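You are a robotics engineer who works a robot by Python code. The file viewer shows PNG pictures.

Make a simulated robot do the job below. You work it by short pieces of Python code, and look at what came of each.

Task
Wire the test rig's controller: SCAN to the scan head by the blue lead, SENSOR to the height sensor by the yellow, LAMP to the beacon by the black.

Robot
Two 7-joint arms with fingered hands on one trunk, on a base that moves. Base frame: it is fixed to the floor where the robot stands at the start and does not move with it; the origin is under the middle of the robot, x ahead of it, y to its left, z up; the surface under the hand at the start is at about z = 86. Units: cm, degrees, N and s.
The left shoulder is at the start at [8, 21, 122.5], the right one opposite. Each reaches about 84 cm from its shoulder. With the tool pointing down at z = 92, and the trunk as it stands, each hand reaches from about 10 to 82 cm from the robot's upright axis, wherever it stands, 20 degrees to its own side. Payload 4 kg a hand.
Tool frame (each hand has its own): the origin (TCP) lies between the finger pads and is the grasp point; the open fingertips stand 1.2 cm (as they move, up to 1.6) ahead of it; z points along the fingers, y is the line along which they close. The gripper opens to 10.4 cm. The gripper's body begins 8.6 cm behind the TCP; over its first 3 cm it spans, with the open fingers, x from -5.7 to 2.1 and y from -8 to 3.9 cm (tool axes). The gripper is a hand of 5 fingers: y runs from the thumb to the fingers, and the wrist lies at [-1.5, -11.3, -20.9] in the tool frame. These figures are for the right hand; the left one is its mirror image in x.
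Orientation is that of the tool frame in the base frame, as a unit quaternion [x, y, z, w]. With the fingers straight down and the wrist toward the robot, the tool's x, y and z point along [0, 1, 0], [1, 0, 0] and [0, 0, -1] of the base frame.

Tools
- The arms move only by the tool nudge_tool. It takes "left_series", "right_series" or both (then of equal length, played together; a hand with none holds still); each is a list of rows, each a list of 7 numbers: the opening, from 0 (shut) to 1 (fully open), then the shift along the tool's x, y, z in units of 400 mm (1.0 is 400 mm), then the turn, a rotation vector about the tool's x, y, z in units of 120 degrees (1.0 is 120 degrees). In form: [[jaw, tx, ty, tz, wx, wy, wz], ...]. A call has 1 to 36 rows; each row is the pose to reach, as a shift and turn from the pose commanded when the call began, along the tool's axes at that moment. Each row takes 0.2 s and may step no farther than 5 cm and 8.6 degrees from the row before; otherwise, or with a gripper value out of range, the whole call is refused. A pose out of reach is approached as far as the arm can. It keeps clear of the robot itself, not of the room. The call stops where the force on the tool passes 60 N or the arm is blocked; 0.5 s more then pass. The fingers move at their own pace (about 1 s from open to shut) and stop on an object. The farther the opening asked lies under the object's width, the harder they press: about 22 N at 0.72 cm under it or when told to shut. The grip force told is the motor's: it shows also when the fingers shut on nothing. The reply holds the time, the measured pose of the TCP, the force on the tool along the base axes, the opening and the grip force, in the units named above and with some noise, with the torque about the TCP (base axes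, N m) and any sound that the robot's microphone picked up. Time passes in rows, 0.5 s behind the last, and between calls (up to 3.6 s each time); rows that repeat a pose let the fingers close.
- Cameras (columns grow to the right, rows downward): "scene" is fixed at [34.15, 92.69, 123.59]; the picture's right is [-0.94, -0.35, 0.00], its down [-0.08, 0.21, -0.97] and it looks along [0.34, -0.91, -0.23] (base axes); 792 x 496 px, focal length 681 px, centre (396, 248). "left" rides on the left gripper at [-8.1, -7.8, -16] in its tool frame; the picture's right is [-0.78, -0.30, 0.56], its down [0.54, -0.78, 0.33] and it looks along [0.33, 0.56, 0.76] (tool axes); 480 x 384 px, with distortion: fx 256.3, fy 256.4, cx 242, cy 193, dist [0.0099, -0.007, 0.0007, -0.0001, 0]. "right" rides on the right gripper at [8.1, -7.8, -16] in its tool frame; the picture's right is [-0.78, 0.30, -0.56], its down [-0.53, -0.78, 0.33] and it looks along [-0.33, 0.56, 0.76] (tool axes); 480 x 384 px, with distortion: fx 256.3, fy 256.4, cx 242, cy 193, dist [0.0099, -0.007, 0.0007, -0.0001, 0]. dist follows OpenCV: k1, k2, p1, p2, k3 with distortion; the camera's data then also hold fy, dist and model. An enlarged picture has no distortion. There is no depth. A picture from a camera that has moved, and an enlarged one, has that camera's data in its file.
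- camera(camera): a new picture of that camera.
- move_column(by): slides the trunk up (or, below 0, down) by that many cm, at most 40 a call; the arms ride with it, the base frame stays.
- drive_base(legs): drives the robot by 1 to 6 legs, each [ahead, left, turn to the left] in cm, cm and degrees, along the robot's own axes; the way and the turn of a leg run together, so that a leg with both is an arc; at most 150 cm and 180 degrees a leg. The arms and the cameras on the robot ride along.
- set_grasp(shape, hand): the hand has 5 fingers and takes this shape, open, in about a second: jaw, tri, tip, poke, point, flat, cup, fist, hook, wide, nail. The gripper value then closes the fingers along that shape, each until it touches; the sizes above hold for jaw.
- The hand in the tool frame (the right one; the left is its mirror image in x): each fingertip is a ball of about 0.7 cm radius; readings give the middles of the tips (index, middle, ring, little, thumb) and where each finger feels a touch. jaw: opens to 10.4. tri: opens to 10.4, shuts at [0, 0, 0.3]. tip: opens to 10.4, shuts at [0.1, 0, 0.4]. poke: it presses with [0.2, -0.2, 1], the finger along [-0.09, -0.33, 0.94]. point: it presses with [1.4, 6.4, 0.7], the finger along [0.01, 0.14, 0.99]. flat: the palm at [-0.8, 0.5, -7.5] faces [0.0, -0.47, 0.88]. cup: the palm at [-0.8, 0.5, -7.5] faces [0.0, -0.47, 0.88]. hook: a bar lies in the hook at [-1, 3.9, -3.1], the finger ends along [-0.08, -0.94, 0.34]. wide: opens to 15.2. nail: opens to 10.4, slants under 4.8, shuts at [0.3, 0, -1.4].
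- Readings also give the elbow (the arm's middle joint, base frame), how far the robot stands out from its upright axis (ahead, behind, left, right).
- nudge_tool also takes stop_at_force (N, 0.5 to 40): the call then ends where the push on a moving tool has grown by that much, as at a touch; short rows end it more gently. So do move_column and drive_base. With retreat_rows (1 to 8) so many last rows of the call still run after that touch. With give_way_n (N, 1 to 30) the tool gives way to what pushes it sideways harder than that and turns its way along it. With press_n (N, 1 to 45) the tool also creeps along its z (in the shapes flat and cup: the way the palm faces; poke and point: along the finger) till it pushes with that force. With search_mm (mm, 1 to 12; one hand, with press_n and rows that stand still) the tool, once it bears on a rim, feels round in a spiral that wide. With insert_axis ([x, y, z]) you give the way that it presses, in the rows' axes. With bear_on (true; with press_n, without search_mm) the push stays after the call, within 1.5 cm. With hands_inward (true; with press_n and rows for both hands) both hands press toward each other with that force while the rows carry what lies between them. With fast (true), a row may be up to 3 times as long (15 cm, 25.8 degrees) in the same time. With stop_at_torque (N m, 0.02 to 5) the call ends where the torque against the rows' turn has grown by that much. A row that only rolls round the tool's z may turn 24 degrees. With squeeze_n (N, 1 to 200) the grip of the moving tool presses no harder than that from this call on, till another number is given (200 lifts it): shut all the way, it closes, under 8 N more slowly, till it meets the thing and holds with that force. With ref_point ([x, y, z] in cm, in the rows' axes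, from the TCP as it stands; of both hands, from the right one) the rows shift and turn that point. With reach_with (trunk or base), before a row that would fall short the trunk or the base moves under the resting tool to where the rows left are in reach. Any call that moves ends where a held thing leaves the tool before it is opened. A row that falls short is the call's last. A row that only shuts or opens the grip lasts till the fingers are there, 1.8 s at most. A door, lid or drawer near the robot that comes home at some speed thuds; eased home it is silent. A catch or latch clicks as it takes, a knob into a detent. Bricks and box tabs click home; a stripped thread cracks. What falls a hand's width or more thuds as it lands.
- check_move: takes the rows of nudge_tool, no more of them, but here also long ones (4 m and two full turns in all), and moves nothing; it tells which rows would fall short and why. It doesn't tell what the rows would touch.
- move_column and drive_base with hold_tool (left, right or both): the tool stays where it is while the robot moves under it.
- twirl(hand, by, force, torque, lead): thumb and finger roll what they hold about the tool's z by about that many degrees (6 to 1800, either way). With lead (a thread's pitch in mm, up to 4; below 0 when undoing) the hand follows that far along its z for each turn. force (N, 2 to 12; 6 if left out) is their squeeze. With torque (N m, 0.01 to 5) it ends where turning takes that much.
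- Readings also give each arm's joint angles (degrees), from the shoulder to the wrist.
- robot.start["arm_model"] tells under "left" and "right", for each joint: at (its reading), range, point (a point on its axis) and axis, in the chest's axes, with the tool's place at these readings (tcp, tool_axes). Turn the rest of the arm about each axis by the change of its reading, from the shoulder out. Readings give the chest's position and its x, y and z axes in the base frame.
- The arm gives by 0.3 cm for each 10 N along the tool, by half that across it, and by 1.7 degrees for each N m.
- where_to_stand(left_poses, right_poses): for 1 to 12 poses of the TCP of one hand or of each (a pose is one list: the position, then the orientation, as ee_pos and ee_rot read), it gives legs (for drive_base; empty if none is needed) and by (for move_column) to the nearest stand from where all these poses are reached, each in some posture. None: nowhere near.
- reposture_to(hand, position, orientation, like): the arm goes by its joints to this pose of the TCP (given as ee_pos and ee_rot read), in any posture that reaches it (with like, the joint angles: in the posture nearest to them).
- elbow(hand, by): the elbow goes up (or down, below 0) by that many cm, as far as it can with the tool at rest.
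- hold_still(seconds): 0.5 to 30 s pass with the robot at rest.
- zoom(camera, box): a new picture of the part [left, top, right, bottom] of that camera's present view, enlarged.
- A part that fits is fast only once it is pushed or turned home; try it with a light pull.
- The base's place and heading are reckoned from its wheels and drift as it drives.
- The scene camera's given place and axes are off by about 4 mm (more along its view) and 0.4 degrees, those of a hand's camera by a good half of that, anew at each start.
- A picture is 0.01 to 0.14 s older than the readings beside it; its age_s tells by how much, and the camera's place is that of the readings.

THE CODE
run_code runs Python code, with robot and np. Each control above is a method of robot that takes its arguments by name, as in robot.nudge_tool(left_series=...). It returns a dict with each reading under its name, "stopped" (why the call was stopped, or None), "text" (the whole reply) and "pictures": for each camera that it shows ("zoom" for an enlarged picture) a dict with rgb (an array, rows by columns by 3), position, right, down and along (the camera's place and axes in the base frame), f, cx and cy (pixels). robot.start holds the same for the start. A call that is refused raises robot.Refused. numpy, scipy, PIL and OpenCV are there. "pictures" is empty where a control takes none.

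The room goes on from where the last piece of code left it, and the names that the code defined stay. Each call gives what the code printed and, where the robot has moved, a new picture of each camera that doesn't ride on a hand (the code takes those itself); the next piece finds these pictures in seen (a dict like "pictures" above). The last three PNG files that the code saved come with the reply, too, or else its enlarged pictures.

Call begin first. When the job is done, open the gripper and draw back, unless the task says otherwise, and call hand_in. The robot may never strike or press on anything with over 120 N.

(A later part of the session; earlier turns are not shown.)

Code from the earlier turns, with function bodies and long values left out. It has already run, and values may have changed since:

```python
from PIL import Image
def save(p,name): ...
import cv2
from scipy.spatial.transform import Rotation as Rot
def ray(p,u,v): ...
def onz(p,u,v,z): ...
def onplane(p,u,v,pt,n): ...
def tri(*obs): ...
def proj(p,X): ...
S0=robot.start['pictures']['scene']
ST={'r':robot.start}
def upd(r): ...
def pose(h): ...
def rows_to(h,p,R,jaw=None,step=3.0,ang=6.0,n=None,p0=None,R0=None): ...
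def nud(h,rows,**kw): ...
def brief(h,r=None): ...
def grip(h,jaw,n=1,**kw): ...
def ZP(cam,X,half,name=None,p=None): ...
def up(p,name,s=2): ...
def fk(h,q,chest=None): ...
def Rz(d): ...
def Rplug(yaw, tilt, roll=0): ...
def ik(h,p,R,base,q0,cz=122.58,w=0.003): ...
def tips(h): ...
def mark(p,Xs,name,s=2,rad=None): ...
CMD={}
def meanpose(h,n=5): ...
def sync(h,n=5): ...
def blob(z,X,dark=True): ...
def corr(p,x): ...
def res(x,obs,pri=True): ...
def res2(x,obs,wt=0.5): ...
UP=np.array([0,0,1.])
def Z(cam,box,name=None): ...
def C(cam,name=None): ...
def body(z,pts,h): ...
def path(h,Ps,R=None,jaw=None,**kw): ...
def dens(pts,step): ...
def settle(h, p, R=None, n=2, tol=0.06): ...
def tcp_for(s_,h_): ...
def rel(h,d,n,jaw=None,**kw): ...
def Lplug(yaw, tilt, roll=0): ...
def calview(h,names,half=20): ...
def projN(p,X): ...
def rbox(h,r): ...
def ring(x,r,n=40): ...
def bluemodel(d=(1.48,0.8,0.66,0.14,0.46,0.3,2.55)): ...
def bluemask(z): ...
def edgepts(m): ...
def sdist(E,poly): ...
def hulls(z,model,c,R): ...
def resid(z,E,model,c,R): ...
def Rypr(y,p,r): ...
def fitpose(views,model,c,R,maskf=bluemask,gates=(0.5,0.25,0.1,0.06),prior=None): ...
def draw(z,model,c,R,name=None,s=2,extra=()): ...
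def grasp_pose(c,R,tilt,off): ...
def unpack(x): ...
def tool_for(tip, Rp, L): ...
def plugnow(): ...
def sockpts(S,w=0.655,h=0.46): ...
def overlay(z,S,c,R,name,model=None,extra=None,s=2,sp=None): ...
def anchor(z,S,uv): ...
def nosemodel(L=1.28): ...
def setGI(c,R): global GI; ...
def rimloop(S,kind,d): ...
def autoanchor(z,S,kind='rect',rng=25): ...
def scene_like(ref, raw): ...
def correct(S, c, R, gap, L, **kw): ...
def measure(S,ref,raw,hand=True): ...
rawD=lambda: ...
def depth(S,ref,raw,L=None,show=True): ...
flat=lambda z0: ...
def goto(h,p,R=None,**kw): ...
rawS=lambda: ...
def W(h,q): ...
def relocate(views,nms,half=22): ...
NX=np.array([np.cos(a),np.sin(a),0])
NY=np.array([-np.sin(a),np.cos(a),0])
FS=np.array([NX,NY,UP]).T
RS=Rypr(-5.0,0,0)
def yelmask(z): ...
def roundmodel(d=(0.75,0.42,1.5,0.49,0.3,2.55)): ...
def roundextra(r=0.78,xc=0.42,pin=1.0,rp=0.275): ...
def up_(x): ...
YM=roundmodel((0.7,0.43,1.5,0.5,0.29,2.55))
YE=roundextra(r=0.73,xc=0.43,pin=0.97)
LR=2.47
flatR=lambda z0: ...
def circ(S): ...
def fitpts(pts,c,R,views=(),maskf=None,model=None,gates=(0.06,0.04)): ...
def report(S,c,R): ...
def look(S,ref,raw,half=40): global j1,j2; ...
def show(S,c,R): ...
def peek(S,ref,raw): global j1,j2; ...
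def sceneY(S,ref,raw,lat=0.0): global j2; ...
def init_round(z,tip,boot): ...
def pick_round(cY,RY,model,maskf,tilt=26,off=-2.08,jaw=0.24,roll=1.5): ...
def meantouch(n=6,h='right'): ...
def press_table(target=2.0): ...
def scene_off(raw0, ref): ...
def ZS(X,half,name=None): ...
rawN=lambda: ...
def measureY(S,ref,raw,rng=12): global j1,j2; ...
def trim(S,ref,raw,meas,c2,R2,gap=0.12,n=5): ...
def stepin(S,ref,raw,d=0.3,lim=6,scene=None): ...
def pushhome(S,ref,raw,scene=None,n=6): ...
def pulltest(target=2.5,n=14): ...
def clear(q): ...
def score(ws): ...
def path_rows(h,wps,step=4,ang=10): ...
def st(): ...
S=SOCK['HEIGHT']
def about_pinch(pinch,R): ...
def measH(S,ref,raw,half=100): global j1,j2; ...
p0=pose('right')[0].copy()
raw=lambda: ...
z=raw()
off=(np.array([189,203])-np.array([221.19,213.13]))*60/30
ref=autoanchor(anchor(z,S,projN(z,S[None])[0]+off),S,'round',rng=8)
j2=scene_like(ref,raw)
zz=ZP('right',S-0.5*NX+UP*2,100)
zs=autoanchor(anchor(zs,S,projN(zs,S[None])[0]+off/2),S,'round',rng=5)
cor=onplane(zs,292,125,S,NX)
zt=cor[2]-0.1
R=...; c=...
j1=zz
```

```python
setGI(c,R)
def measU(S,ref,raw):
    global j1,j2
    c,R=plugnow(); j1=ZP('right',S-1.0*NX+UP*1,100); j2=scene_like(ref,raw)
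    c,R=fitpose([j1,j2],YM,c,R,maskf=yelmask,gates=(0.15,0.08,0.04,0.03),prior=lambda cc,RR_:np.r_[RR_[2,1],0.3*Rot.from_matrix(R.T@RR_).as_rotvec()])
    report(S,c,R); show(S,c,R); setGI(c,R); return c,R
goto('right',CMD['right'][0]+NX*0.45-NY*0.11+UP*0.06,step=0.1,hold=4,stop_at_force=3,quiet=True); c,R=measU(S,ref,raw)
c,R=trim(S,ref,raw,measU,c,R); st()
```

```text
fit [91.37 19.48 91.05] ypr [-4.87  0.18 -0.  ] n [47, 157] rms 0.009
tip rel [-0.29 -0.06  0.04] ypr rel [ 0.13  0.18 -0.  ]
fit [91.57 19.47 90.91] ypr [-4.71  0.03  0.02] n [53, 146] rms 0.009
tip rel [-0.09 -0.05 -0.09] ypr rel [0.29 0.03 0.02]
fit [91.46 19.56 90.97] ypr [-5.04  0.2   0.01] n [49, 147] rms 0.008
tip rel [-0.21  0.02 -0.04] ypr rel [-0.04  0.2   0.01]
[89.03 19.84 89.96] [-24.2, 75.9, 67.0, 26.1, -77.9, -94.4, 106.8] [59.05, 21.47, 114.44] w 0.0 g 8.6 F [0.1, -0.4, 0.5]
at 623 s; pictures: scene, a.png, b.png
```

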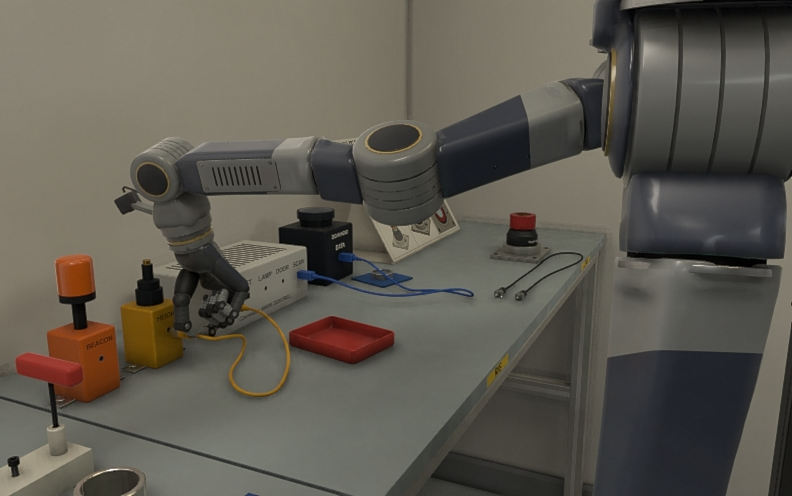

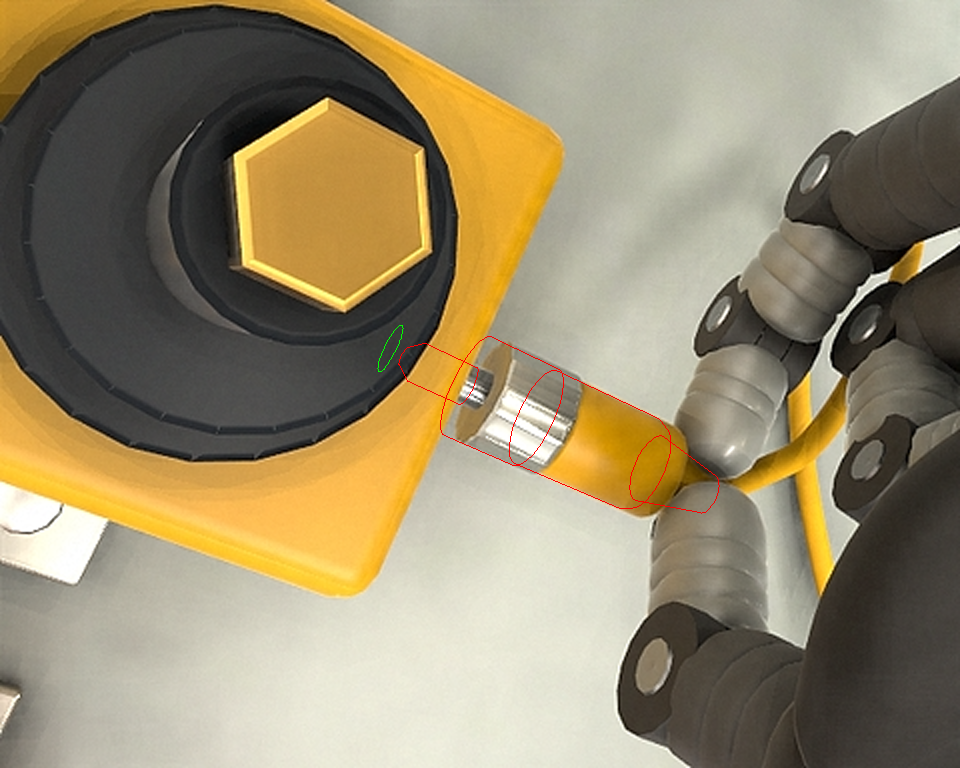

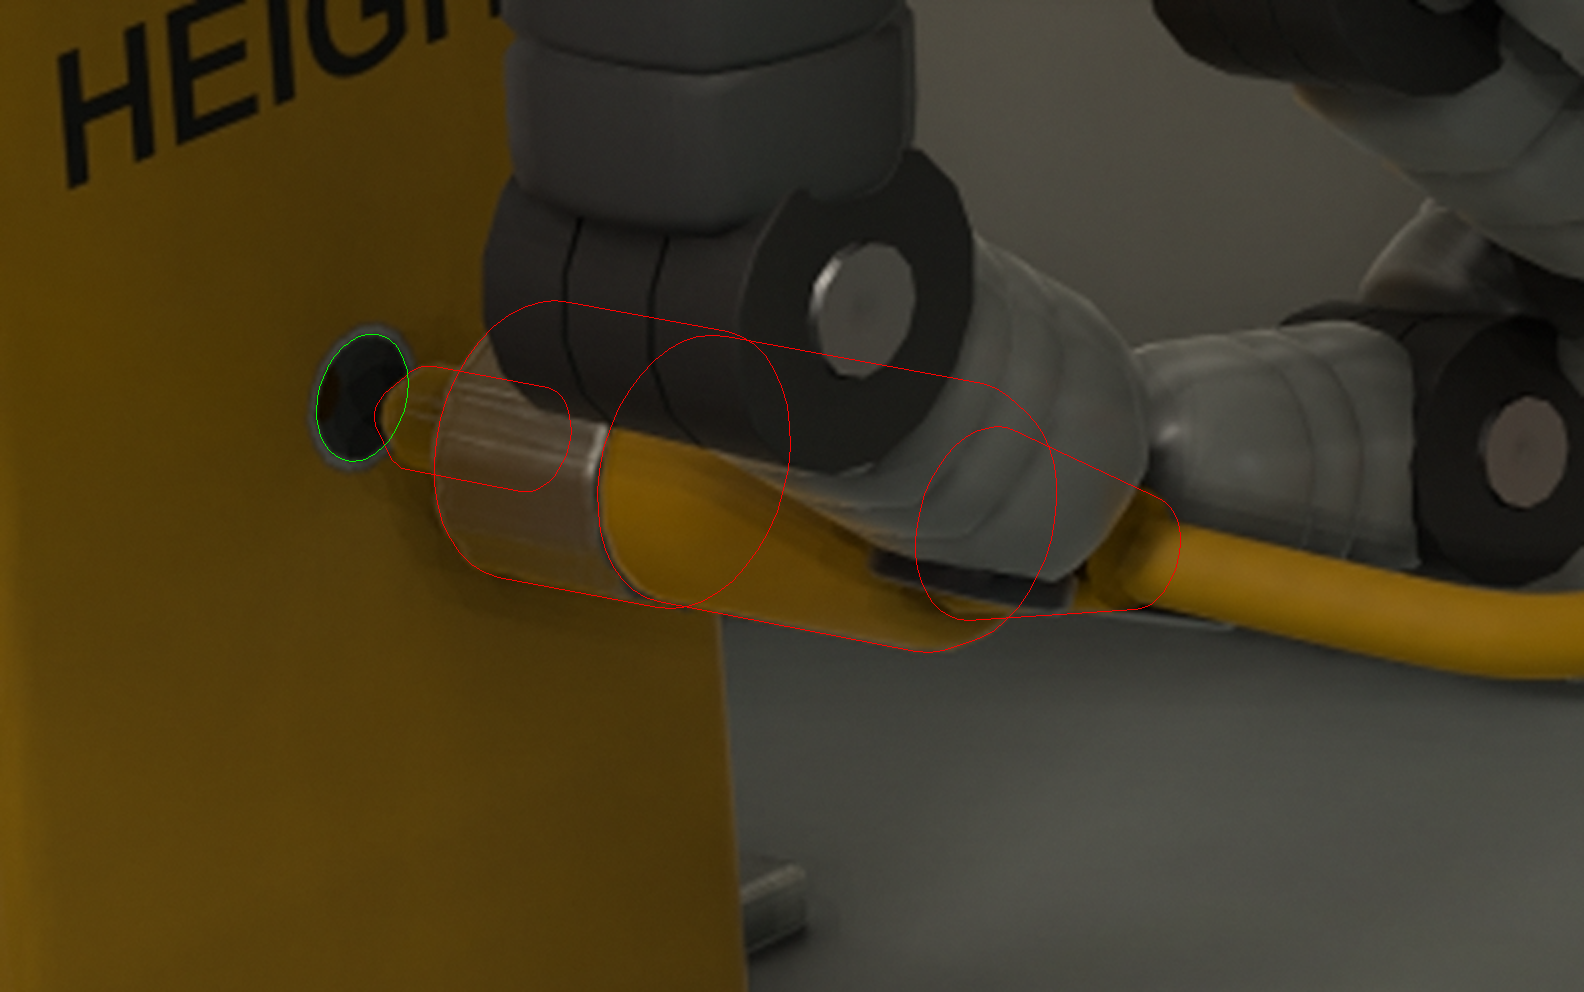

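```python
e=[(FS.T@(onz(j1,u/2,v/2,zt)-S))[1] for u,v in ((400,38),(540,119),(0,492),(310,594))]; pl=[(FS.T@(onz(j1,u/2,v/2,91.0)-S))[1] for u,v in ((481,389),(562,425))]
print(np.round(e,2),np.mean(e),pl)
lat=np.mean(pl)-np.mean(e); print('lat',lat)
if abs(lat)>0.07: goto('right',CMD['right'][0]-NY*lat*0.7,hold=3,quiet=True)
for i in range(2):
    (c,R),r=stepin(S,ref,raw,d=0.3,lim=4)
    if r['stopped']: break
j1=ZP('right',S-1.0*NX+UP*1,100); show(S,c,R)
```

```text
[-2.81 -2.79  2.83  2.76] -0.0036867570984593367 [np.float64(-0.006024889452056817), np.float64(-0.01662195658301607)]
lat -0.007636665919077107
F [0.02, -0.22, -0.56] [1.0, -0.6, -0.3] touch [[0.59, 0.12, -0.96], [0.5, -0.55, -1.01]] w 0.0 g 9.0 None
fit [91.82 19.43 90.97] ypr [-3.17  0.45 -0.04] n [124] rms 0.012
tip rel [ 0.15  0.   -0.05] ypr rel [ 1.83  0.45 -0.04]
F [-2.24, 0.19, -0.13] [0.1, -0.1, -0.5] touch [[0.44, 0.04, -0.95], [0.49, -0.54, -0.91]] w 0.0 g 12.0 STOP
fit [92.25 19.15 90.84] ypr [ 2.29 -2.08 -0.05] n [114] rms 0.036
tip rel [ 0.59  0.   -0.07] ypr rel [ 7.29 -2.08 -0.05]
at 626 s; pictures: scene, a.png, b.png
```

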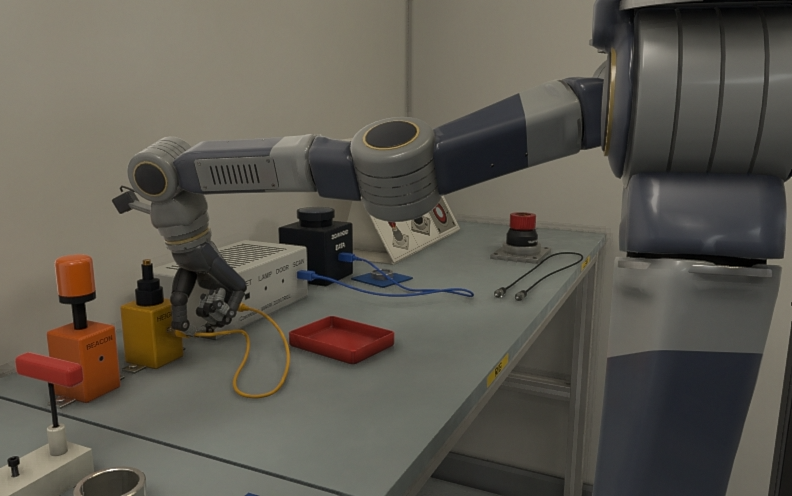

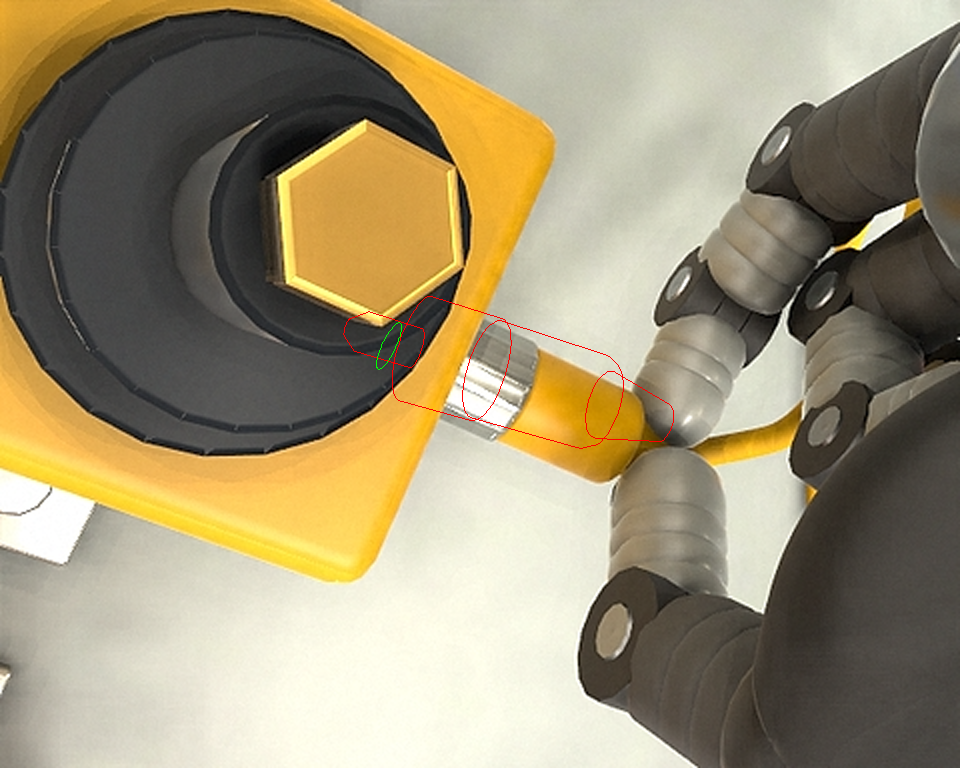

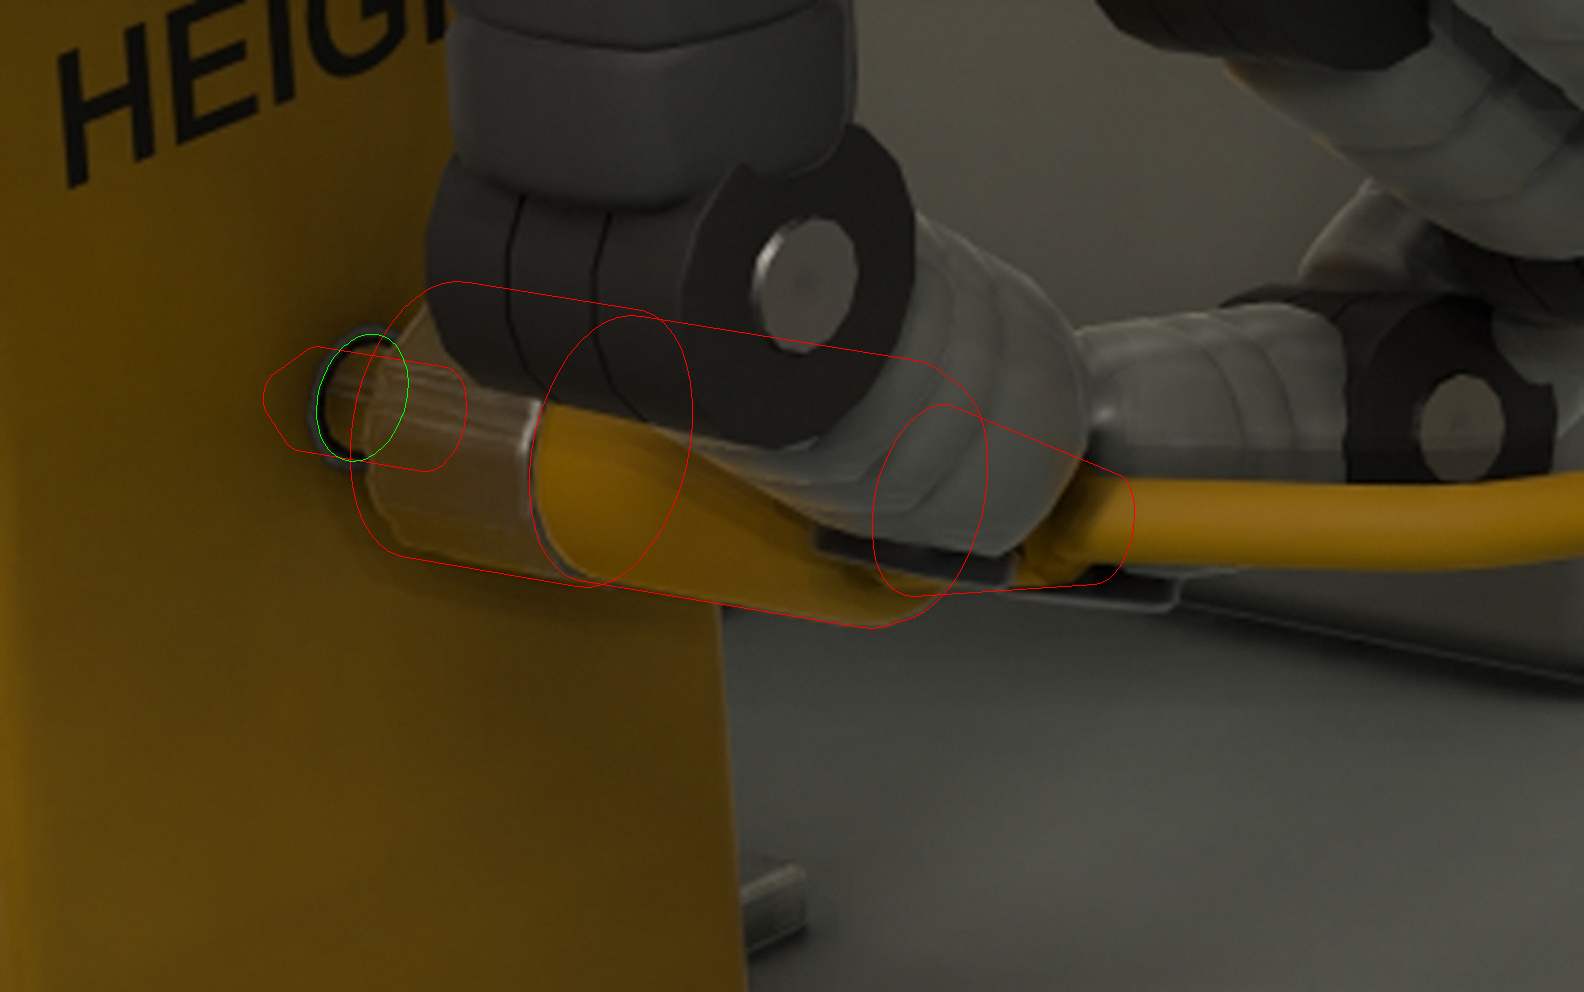

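```python
def sceneT(S,ref,raw,maskf=None):
    global j2
    c,R=plugnow(); j2=scene_like(ref,raw)
    pit=-np.degrees(np.arcsin(R[2,0])); R=Rypr(np.degrees(np.arctan2(NX[1],NX[0])),pit,0); c=c-NY*((c-S)@NY)
    c,R=fitpose([j2],YM,c,R,maskf=maskf or yelmask,gates=(0.2,0.1,0.05,0.03),prior=lambda cc,RR_:np.r_[RR_[2,1],30*((cc-S)@NY),60*RR_[:,0]@NY]); report(S,c,R); setGI(c,R); return c,R
setGI(S+NX*(0.3-LR),RS); c,R=sceneT(S,ref,raw)
for i in range(2):
    (c,R),r=stepin(S,ref,raw,d=0.3,lim=6,scene=sceneT); print([l for l in r['text'].split('\n') if 'sound' in l or 'snap' in l or 'click' in l])
    if r['stopped']: break
j1=ZP('right',S-1.0*NX+UP*1,100); show(S,c,R)
```

```text
fit [91.92 19.5  91.01] ypr [-5.    0.21 -0.03] n [110] rms 0.01
tip rel [0.25 0.   0.  ] ypr rel [ 0.    0.21 -0.03]
F [-3.77, 0.5, 0.2] [-3.3, 0.9, -0.1] touch [[0.2, 0.08, -0.89], [0.45, -0.53, -0.91]] w 0.0 g 19.9 None
fit [92.02 19.49 91.04] ypr [-5.    1.28  0.  ] n [114] rms 0.011
tip rel [ 0.35  0.   -0.02] ypr rel [0.   1.28 0.  ]
[]
  ERR [-0.35  0.31  0.25] 0.1
F [-6.12, 0.63, 0.52] [-6.4, 1.3, 1.0] touch [[0.23, 0.17, -0.84], [0.44, -0.61, -0.94]] w 0.0 g 20.0 None
fit [92.17 19.48 90.96] ypr [-5.    1.06 -0.09] n [95] rms 0.008
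tip rel [ 0.5   0.   -0.08] ypr rel [ 0.    1.06 -0.09]
[]
at 629 s; pictures: scene, a.png, b.png
```

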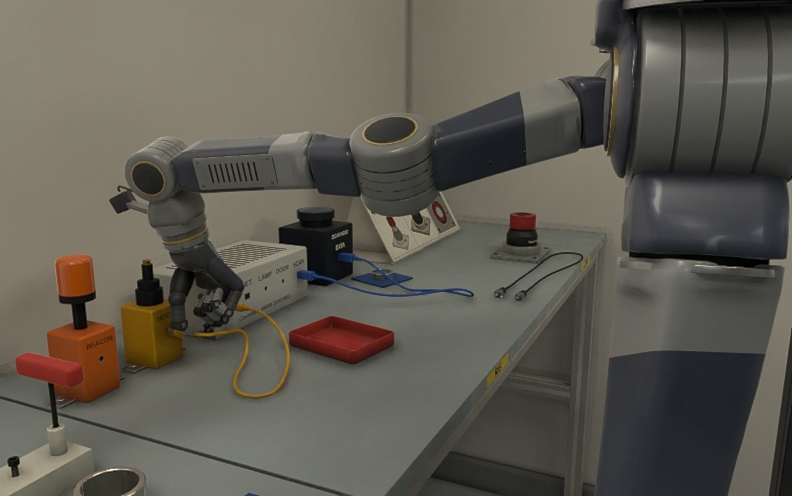

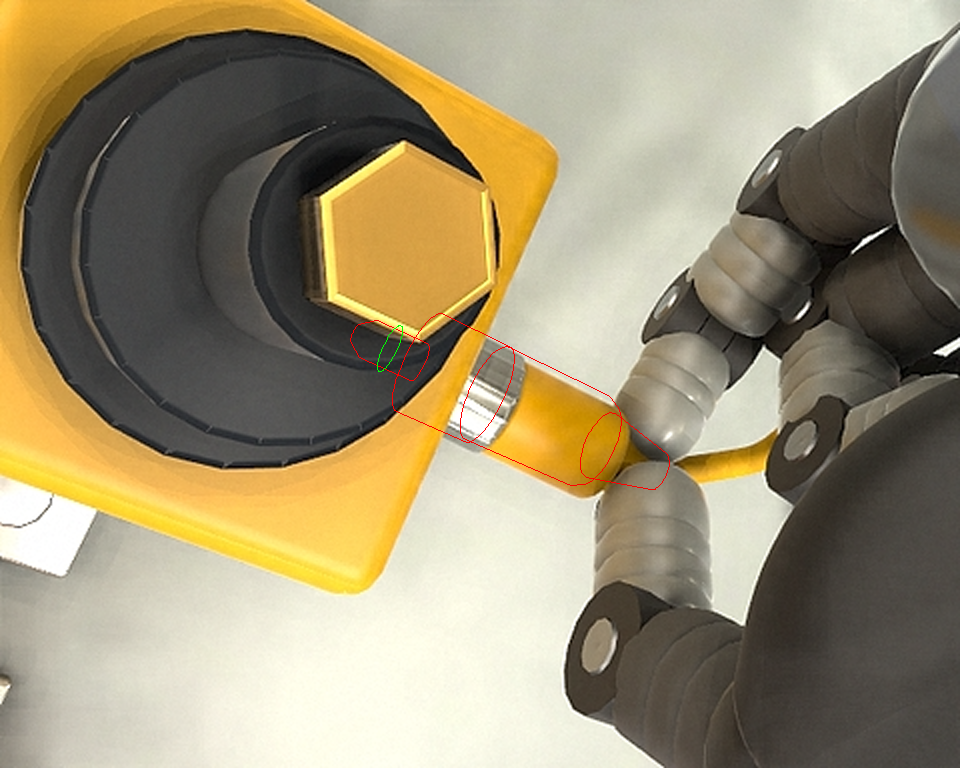

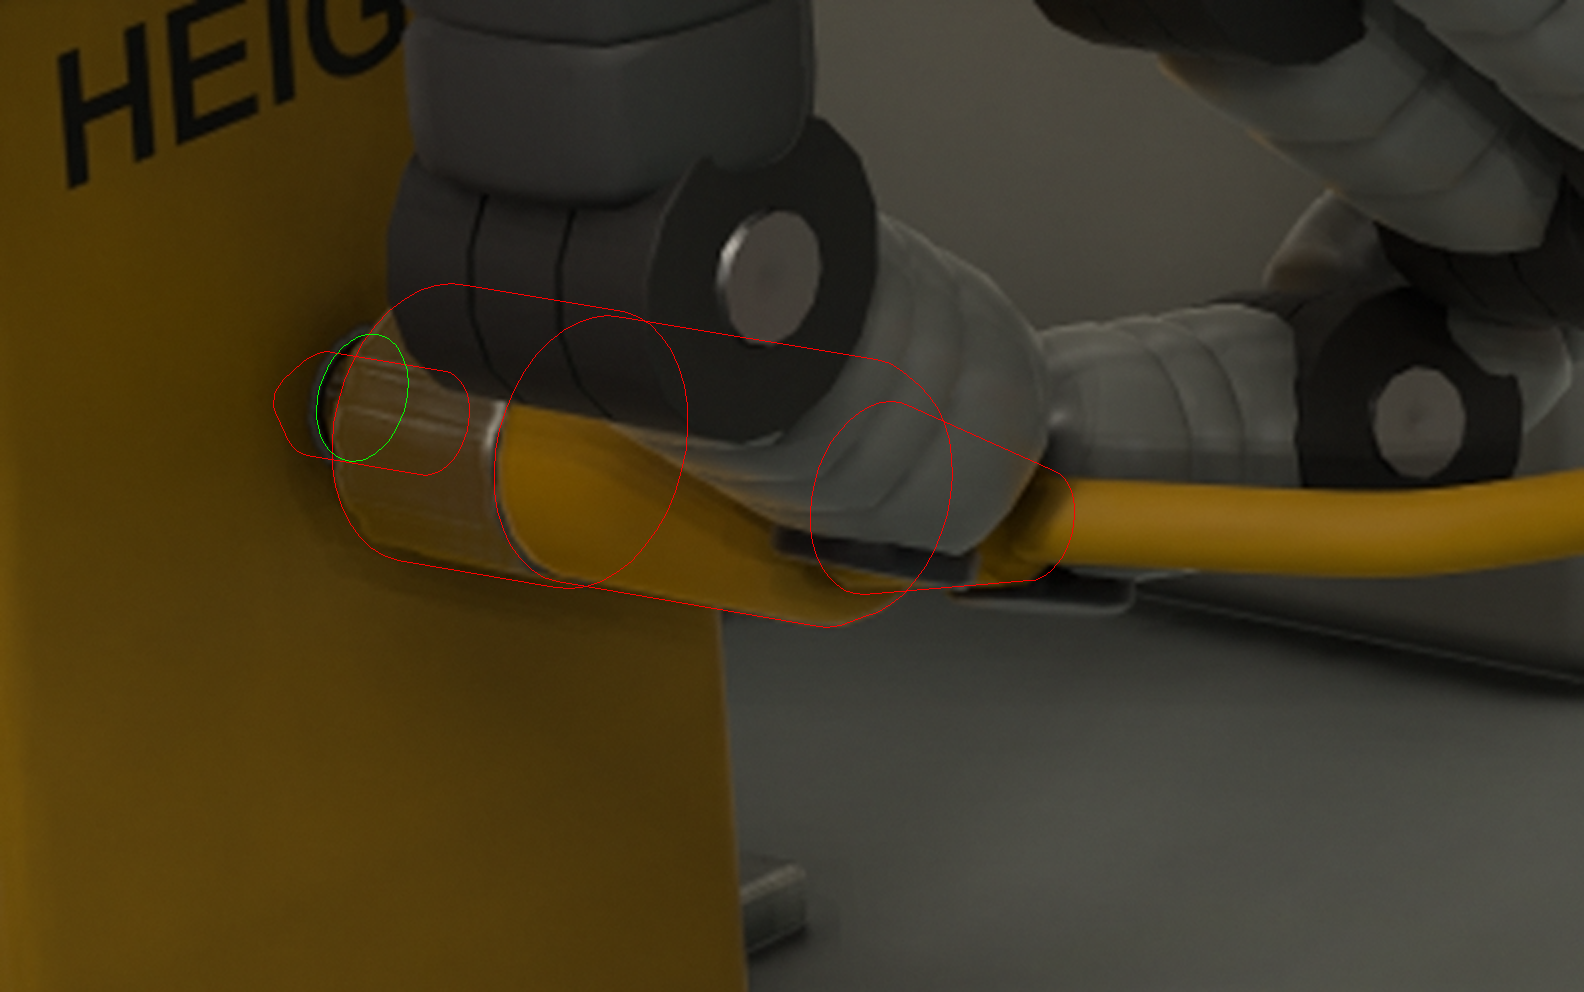

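```python
for i in range(6):
    (c,R),r=stepin(S,ref,raw,d=0.3,lim=7,scene=sceneT); snd=[l for l in r['text'].split('\n') if 'sound' in l or 'snap' in l or 'click' in l]; print(snd)
    d=(c+R[:,0]*LR-S)@NX; f=-np.array(ST['r']['right_wrist_force'])@NX; pit=np.degrees(np.arcsin(R[2,0]))
    if snd or r['stopped'] or f>16 or abs(pit)>5 or d>0.97: break
j1=ZP('right',S-1.0*NX+UP*1,100); show(S,c,R)
```

```text
ERR [-0.37  0.21 -0.01] 0.3
F [-10.47, 0.98, -0.08] [-10.3, 0.6, 1.2] touch [[0.35, 0.03, -0.97], [0.34, -0.5, -0.96]] w 0.0 g 20.1 None
fit [92.29 19.46 90.96] ypr [-5.   -0.62 -0.03] n [95] rms 0.01
tip rel [ 0.62 -0.   -0.01] ypr rel [-0.   -0.62 -0.03]
[]
  ERR [-0.42  0.18 -0.01] 0.3
['heard: snap']
F [-8.47, 0.27, -0.27] [-9.3, 0.6, -0.2] touch [[0.34, 0.1, -0.97], [0.24, -0.49, -0.95]] w 0.0 g 19.8 None
fit [92.59 19.44 90.94] ypr [-5.   -1.15 -0.03] n [88] rms 0.012
tip rel [ 0.92  0.   -0.01] ypr rel [ 0.   -1.15 -0.03]
['heard: snap']
at 632 s; pictures: scene, a.png, b.png
```

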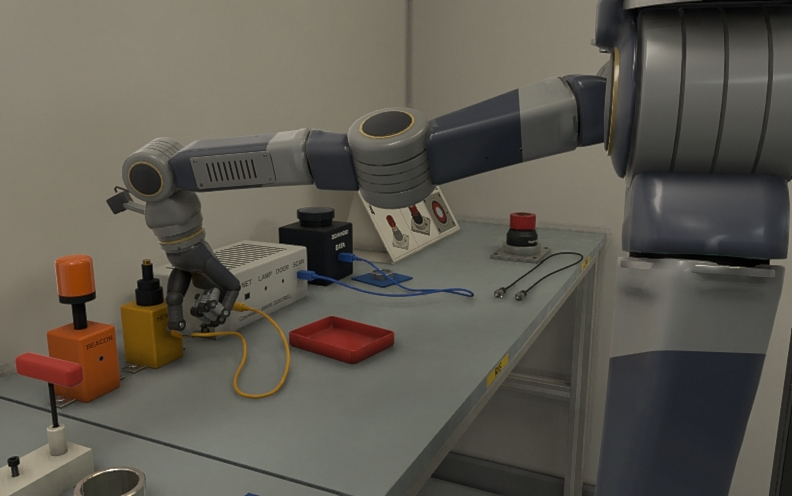

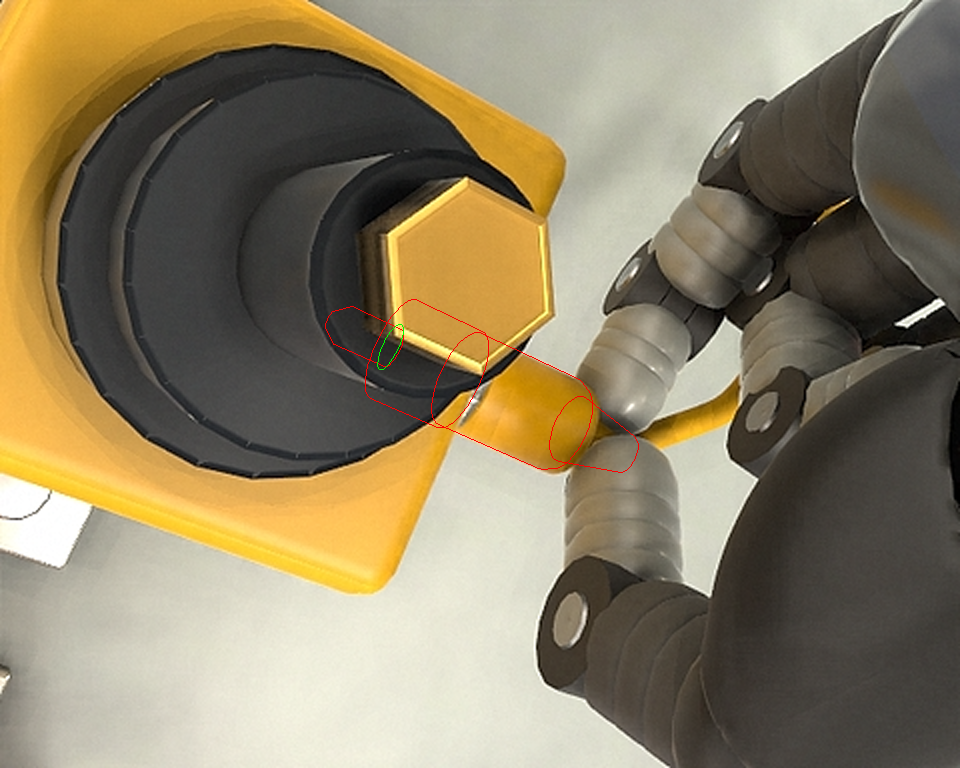

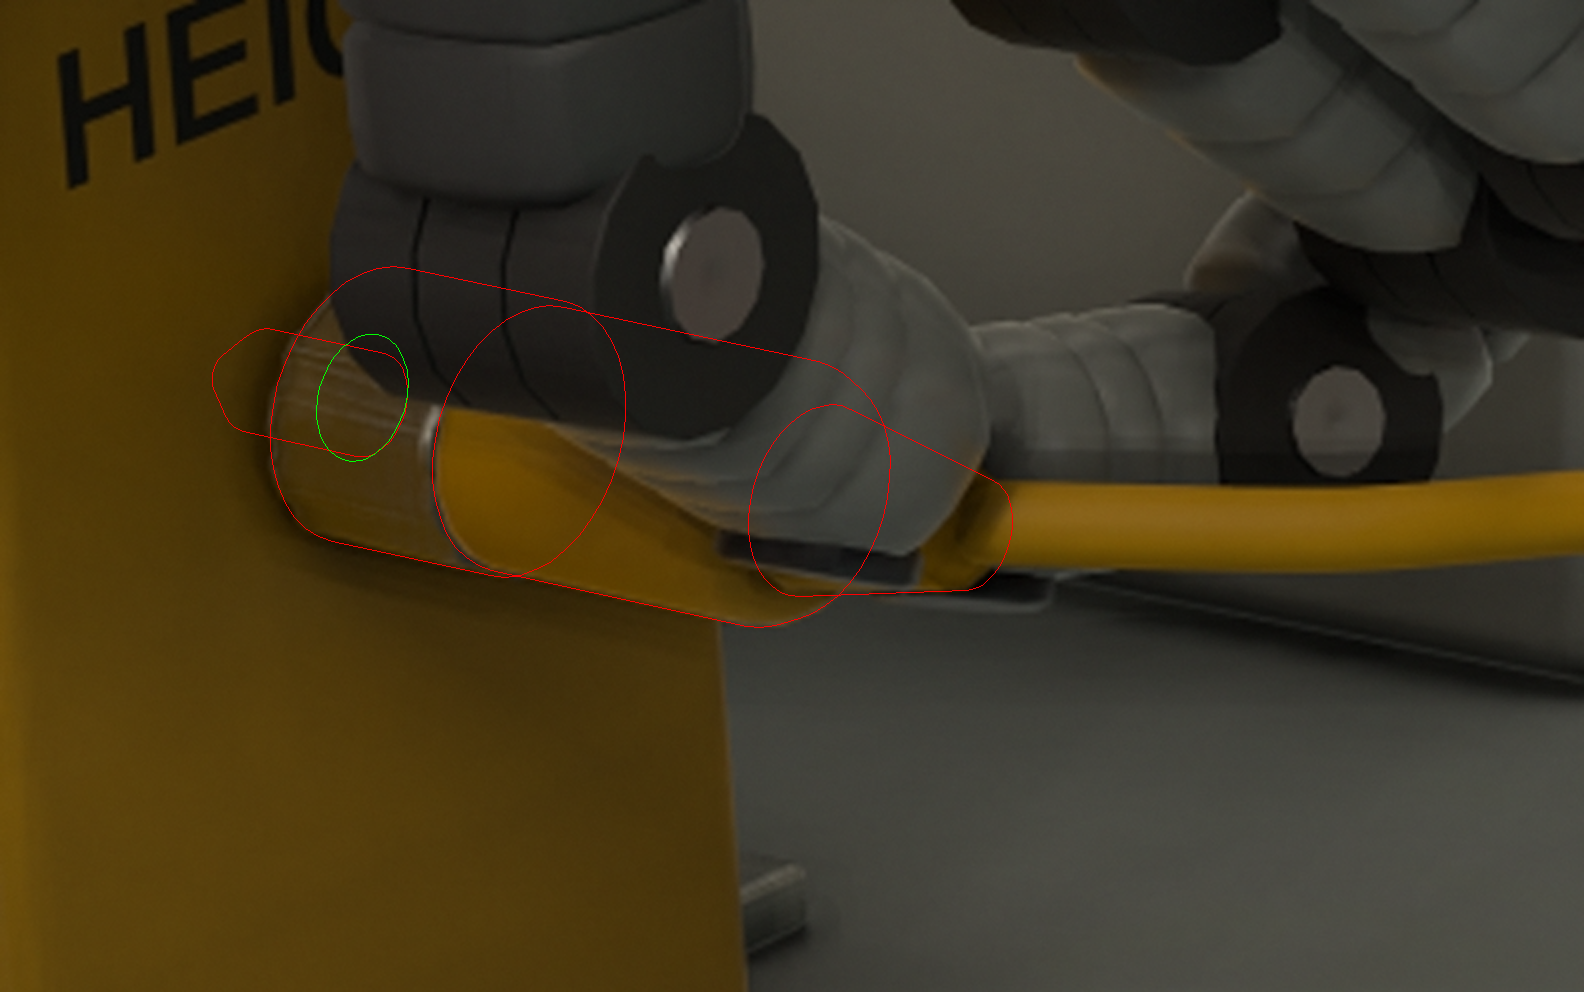

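```python
(c,R),r=stepin(S,ref,raw,d=0.15,lim=7,scene=sceneT)
f=pulltest(2.5,18); c,R=sceneT(S,ref,raw)
goto('right',CMD['right'][0]+NX*0.15,hold=2,quiet=True); print(ST['r']['right_mean force'])
grip('right',0.25,2); brief('right')
Rt=CMD['right'][1]
goto('right',CMD['right'][0]-Rt[:,2]*3-NX*1.5,step=0.5,quiet=True,stop_at_force=4); goto('right',CMD['right'][0]-NX*8+UP*4,step=1.5,hold=2,quiet=True); st()
j2=scene_like(ref,raw); overlay(j2,S,S+NX*(0.97-LR),RS,'b.png',YM,YE,s=1,sp=circ(S)); C('right','a.png');
```

```text
ERR [-0.41  0.18  0.06] 0.3
F [-10.73, 0.24, -0.15] [-9.5, 0.0, -0.6] touch [[0.27, 0.06, -0.98], [0.22, -0.5, -0.93]] w 0.0 g 19.7 None
fit [92.68 19.43 90.98] ypr [-5.   -0.18 -0.05] n [89] rms 0.012
tip rel [ 1.02  0.   -0.01] ypr rel [ 0.   -0.18 -0.05]
[(-7.7, 88.31), (-4.2, 88.29), (-2.0, 88.25), (-0.8, 88.23), (3.0, 88.17)]
fit [92.66 19.43 91.03] ypr [-5.    1.22  0.03] n [83] rms 0.01
tip rel [ 0.99  0.   -0.02] ypr rel [0.   1.22 0.03]
[1.18, 0.74, -0.48]
right pos [90.16, 19.52, 90.29] F [0.5, 0.4, 0.4] M [0.01, -0.01, -0.02] w 2.68 g 0.1 stop: None
[80.71 19.19 96.94] [-43.4, 74.0, 67.1, 63.6, -81.5, -105.3, 88.6] [52.36, 28.29, 113.54] w 2.69 g 0.1 F [0.5, -0.1, 0.0]
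at 644 s; pictures: scene, b.png, a.png
```

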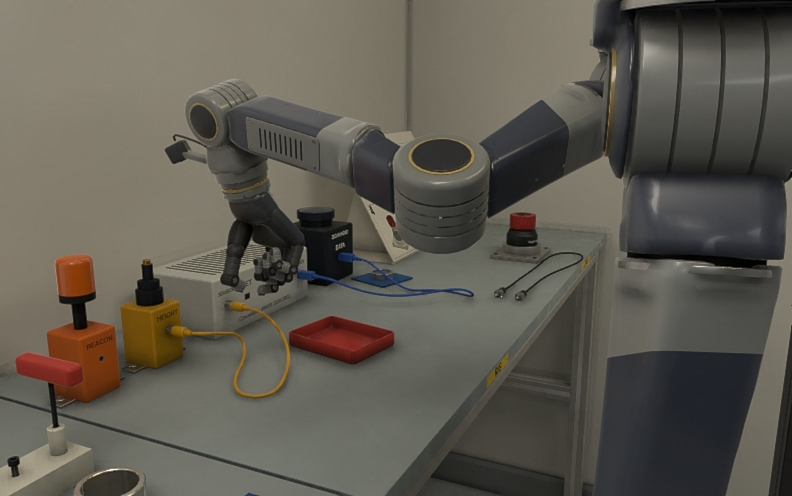

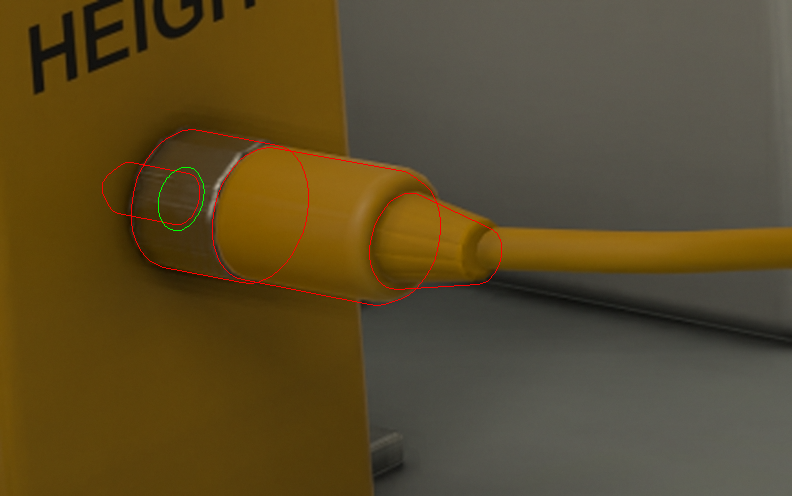

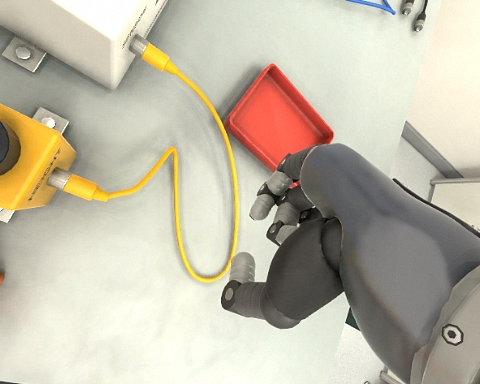

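```python
goto('right',(76,12,104),Rplug(10,15),step=2,ang=5,quiet=True); st()
C('left','a.png')
z=ZP('scene',np.array([57,-35,86.5]),60,'b.png',p=S0)
for base in ((23,5,-5),(23,10,5),(24,8,10),(23,10,15),(24,15,5)):
    out=[]
    for pos,R_,q0 in (((55,-29,85.5),Rplug(90,10),[60,40,-60,100,0,-70,30]),((88.6,-2.9,90),Rplug(-10,-3,22),[-26,70,60,40,-78,-95,100])):
        q,e,el=ik('right',pos,R_,base,np.array(q0,float)); out+= [q.round(0),round(e,1)]
    print(base,*out)
```

```text
[ 75.97  12.03 104.27] [-59.6, 59.7, 55.0, 98.4, -87.0, -94.5, 61.3] [43.94, 29.31, 106.17] w 2.69 g 0.1 F [-0.1, 0.9, 0.1]
(23, 5, -5) [ 43.  -4.   2. 116.  33. -92. -39.] 0.0 [-21.  81.  62.   2. -74. -88. 114.] 2.1
(23, 10, 5) [  56.    3.   14.  110.   37. -101.  -51.] 0.0 [-17.  77.  73.  25. -84. -90.  97.] 0.0
(24, 8, 10) [  49.   -2.   30.  114.   40. -102.  -54.] 0.0 [-21.  77.  80.  39. -89. -89.  92.] 0.0
(23, 10, 15) [  62.    4.   28.  109.   38. -107.  -58.] 0.0 [-16.  76.  82.  44. -90. -88.  87.] 0.0
(24, 15, 5) [  66.   11.   11.  102.   37. -105.  -56.] 0.0 [-17.  76.  77.  35. -87. -88.  88.] 0.0
at 646 s; pictures: scene, a.png, b.png
```

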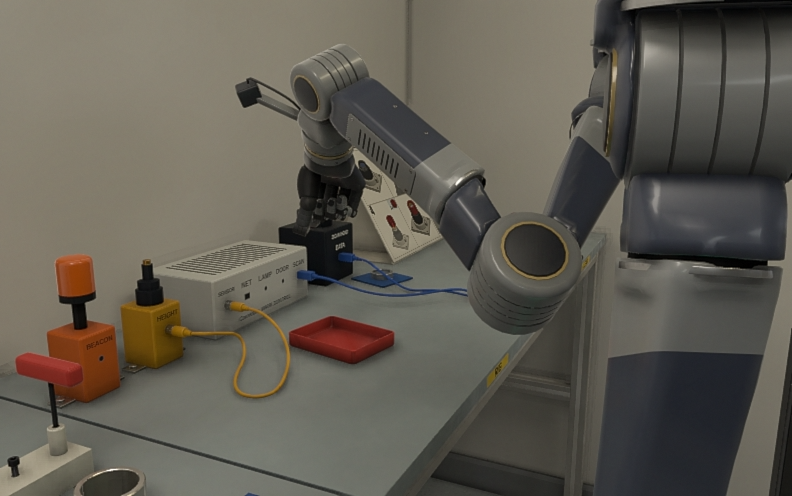

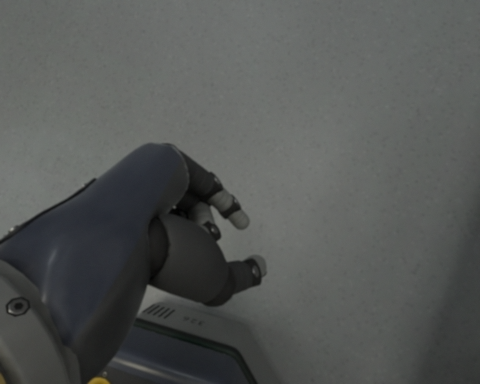

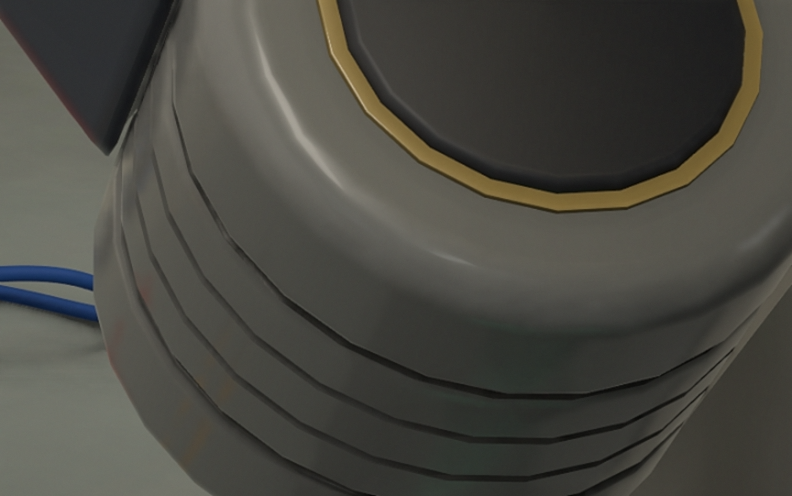

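```python
base=ST['r']['robot x, y, heading']
for cz in (122.6,128):
  for pos,R_,q0 in (((55,-29,85.5),Rplug(90,10),[60,40,-60,100,0,-70,30]),((55,-29,85.5),Rplug(90,10),[20,40,60,100,0,-70,-30]),((55,-29,105),Rplug(80,10),[20,40,60,100,0,-70,-30]),((88.6,-2.9,90),Rplug(-10,-3,22),[-26,70,60,40,-78,-95,100]),((88.6,-2.9,90),Rplug(-10,-3,0),[-26,70,60,40,-78,-95,100])):
    q,e,el=ik('right',pos,R_,base,np.array(q0,float),cz=cz); print(cz,pos,q.round(0),round(e,1),el.round(0))
w=[((68,-8,104),Rplug(45,15)),((57,-26,98),Rplug(88,12)),((55,-29,85.5),Rplug(90,10))]
r=robot.check_move(right_series=path_rows('right',w,3,6)); print(r['text'].split('\n')[0][:300])
```

```text
122.6 (55, -29, 85.5) [  77.   29.    7.   78.   36. -104.  -65.] 0.0 [38. -6. 95.]
122.6 (55, -29, 85.5) [  71.   30.   16.   78.   31. -106.  -68.] 0.0 [40. -6. 96.]
122.6 (55, -29, 105) [  95.   50.  -18.   92.   59. -115.  -25.] 0.0 [ 34. -16. 102.]
122.6 (88.6, -2.9, 90) [ -7.  75.  76.  38. -86. -86.  75.] 0.0 [ 62.  14. 115.]
122.6 (88.6, -2.9, 90) [-11.  71.  63.  29. -95. -89.  91.] 0.0 [ 61.  15. 112.]
128 (55, -29, 85.5) [ 73.  26.  14.  71.  32. -98. -73.] 0.0 [ 39.  -5. 100.]
128 (55, -29, 85.5) [  65.   28.   27.   71.   26. -100.  -76.] 0.0 [ 41.  -5. 101.]
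128 (55, -29, 105) [  88.   40.   -8.   92.   47. -114.  -36.] 0.0 [ 36. -12. 104.]
128 (88.6, -2.9, 90) [ -5.  70.  72.  32. -80. -82.  80.] 0.0 [ 61.  12. 117.]
128 (88.6, -2.9, 90) [ -6.  67.  56.  19. -88. -86.  99.] 0.0 [ 61.  13. 115.]
every row is in reach
at 646 s; pictures: scene
```

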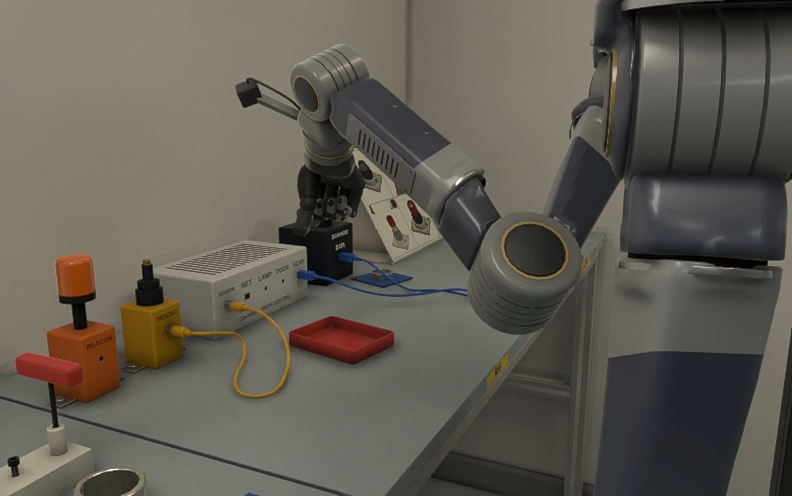

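```python
r=upd(robot.move_column(by=4)); sync('right')
goto('right',(68,-8,105),Rplug(45,15),step=2.5,ang=6,quiet=True); st()
goto('right',(58,-33,98),Rplug(88,12),step=2.5,ang=6,hold=3,quiet=True); st()
p=C('right','b.png'); z=ZP('right',np.array([55.5,-28,86.8]),75,p=p); Image.fromarray(cv2.resize(z['rgb'],None,fx=2,fy=2,interpolation=cv2.INTER_CUBIC)).save('a.png')
```

```text
[ 68.1   -8.   104.89] [-26.9, 52.4, 74.7, 127.5, -32.6, -96.7, -20.9] [53.45, 19.82, 108.0] w 2.69 g 0.0 F [-0.6, -0.3, 0.0]
[ 58.   -32.85  97.83] [46.9, 63.1, 69.4, 71.6, -20.4, -114.9, -88.1] [55.95, -10.07, 112.27] w 2.69 g 0.2 F [-0.1, -0.5, 0.0]
at 657 s; pictures: scene, b.png, a.png
```

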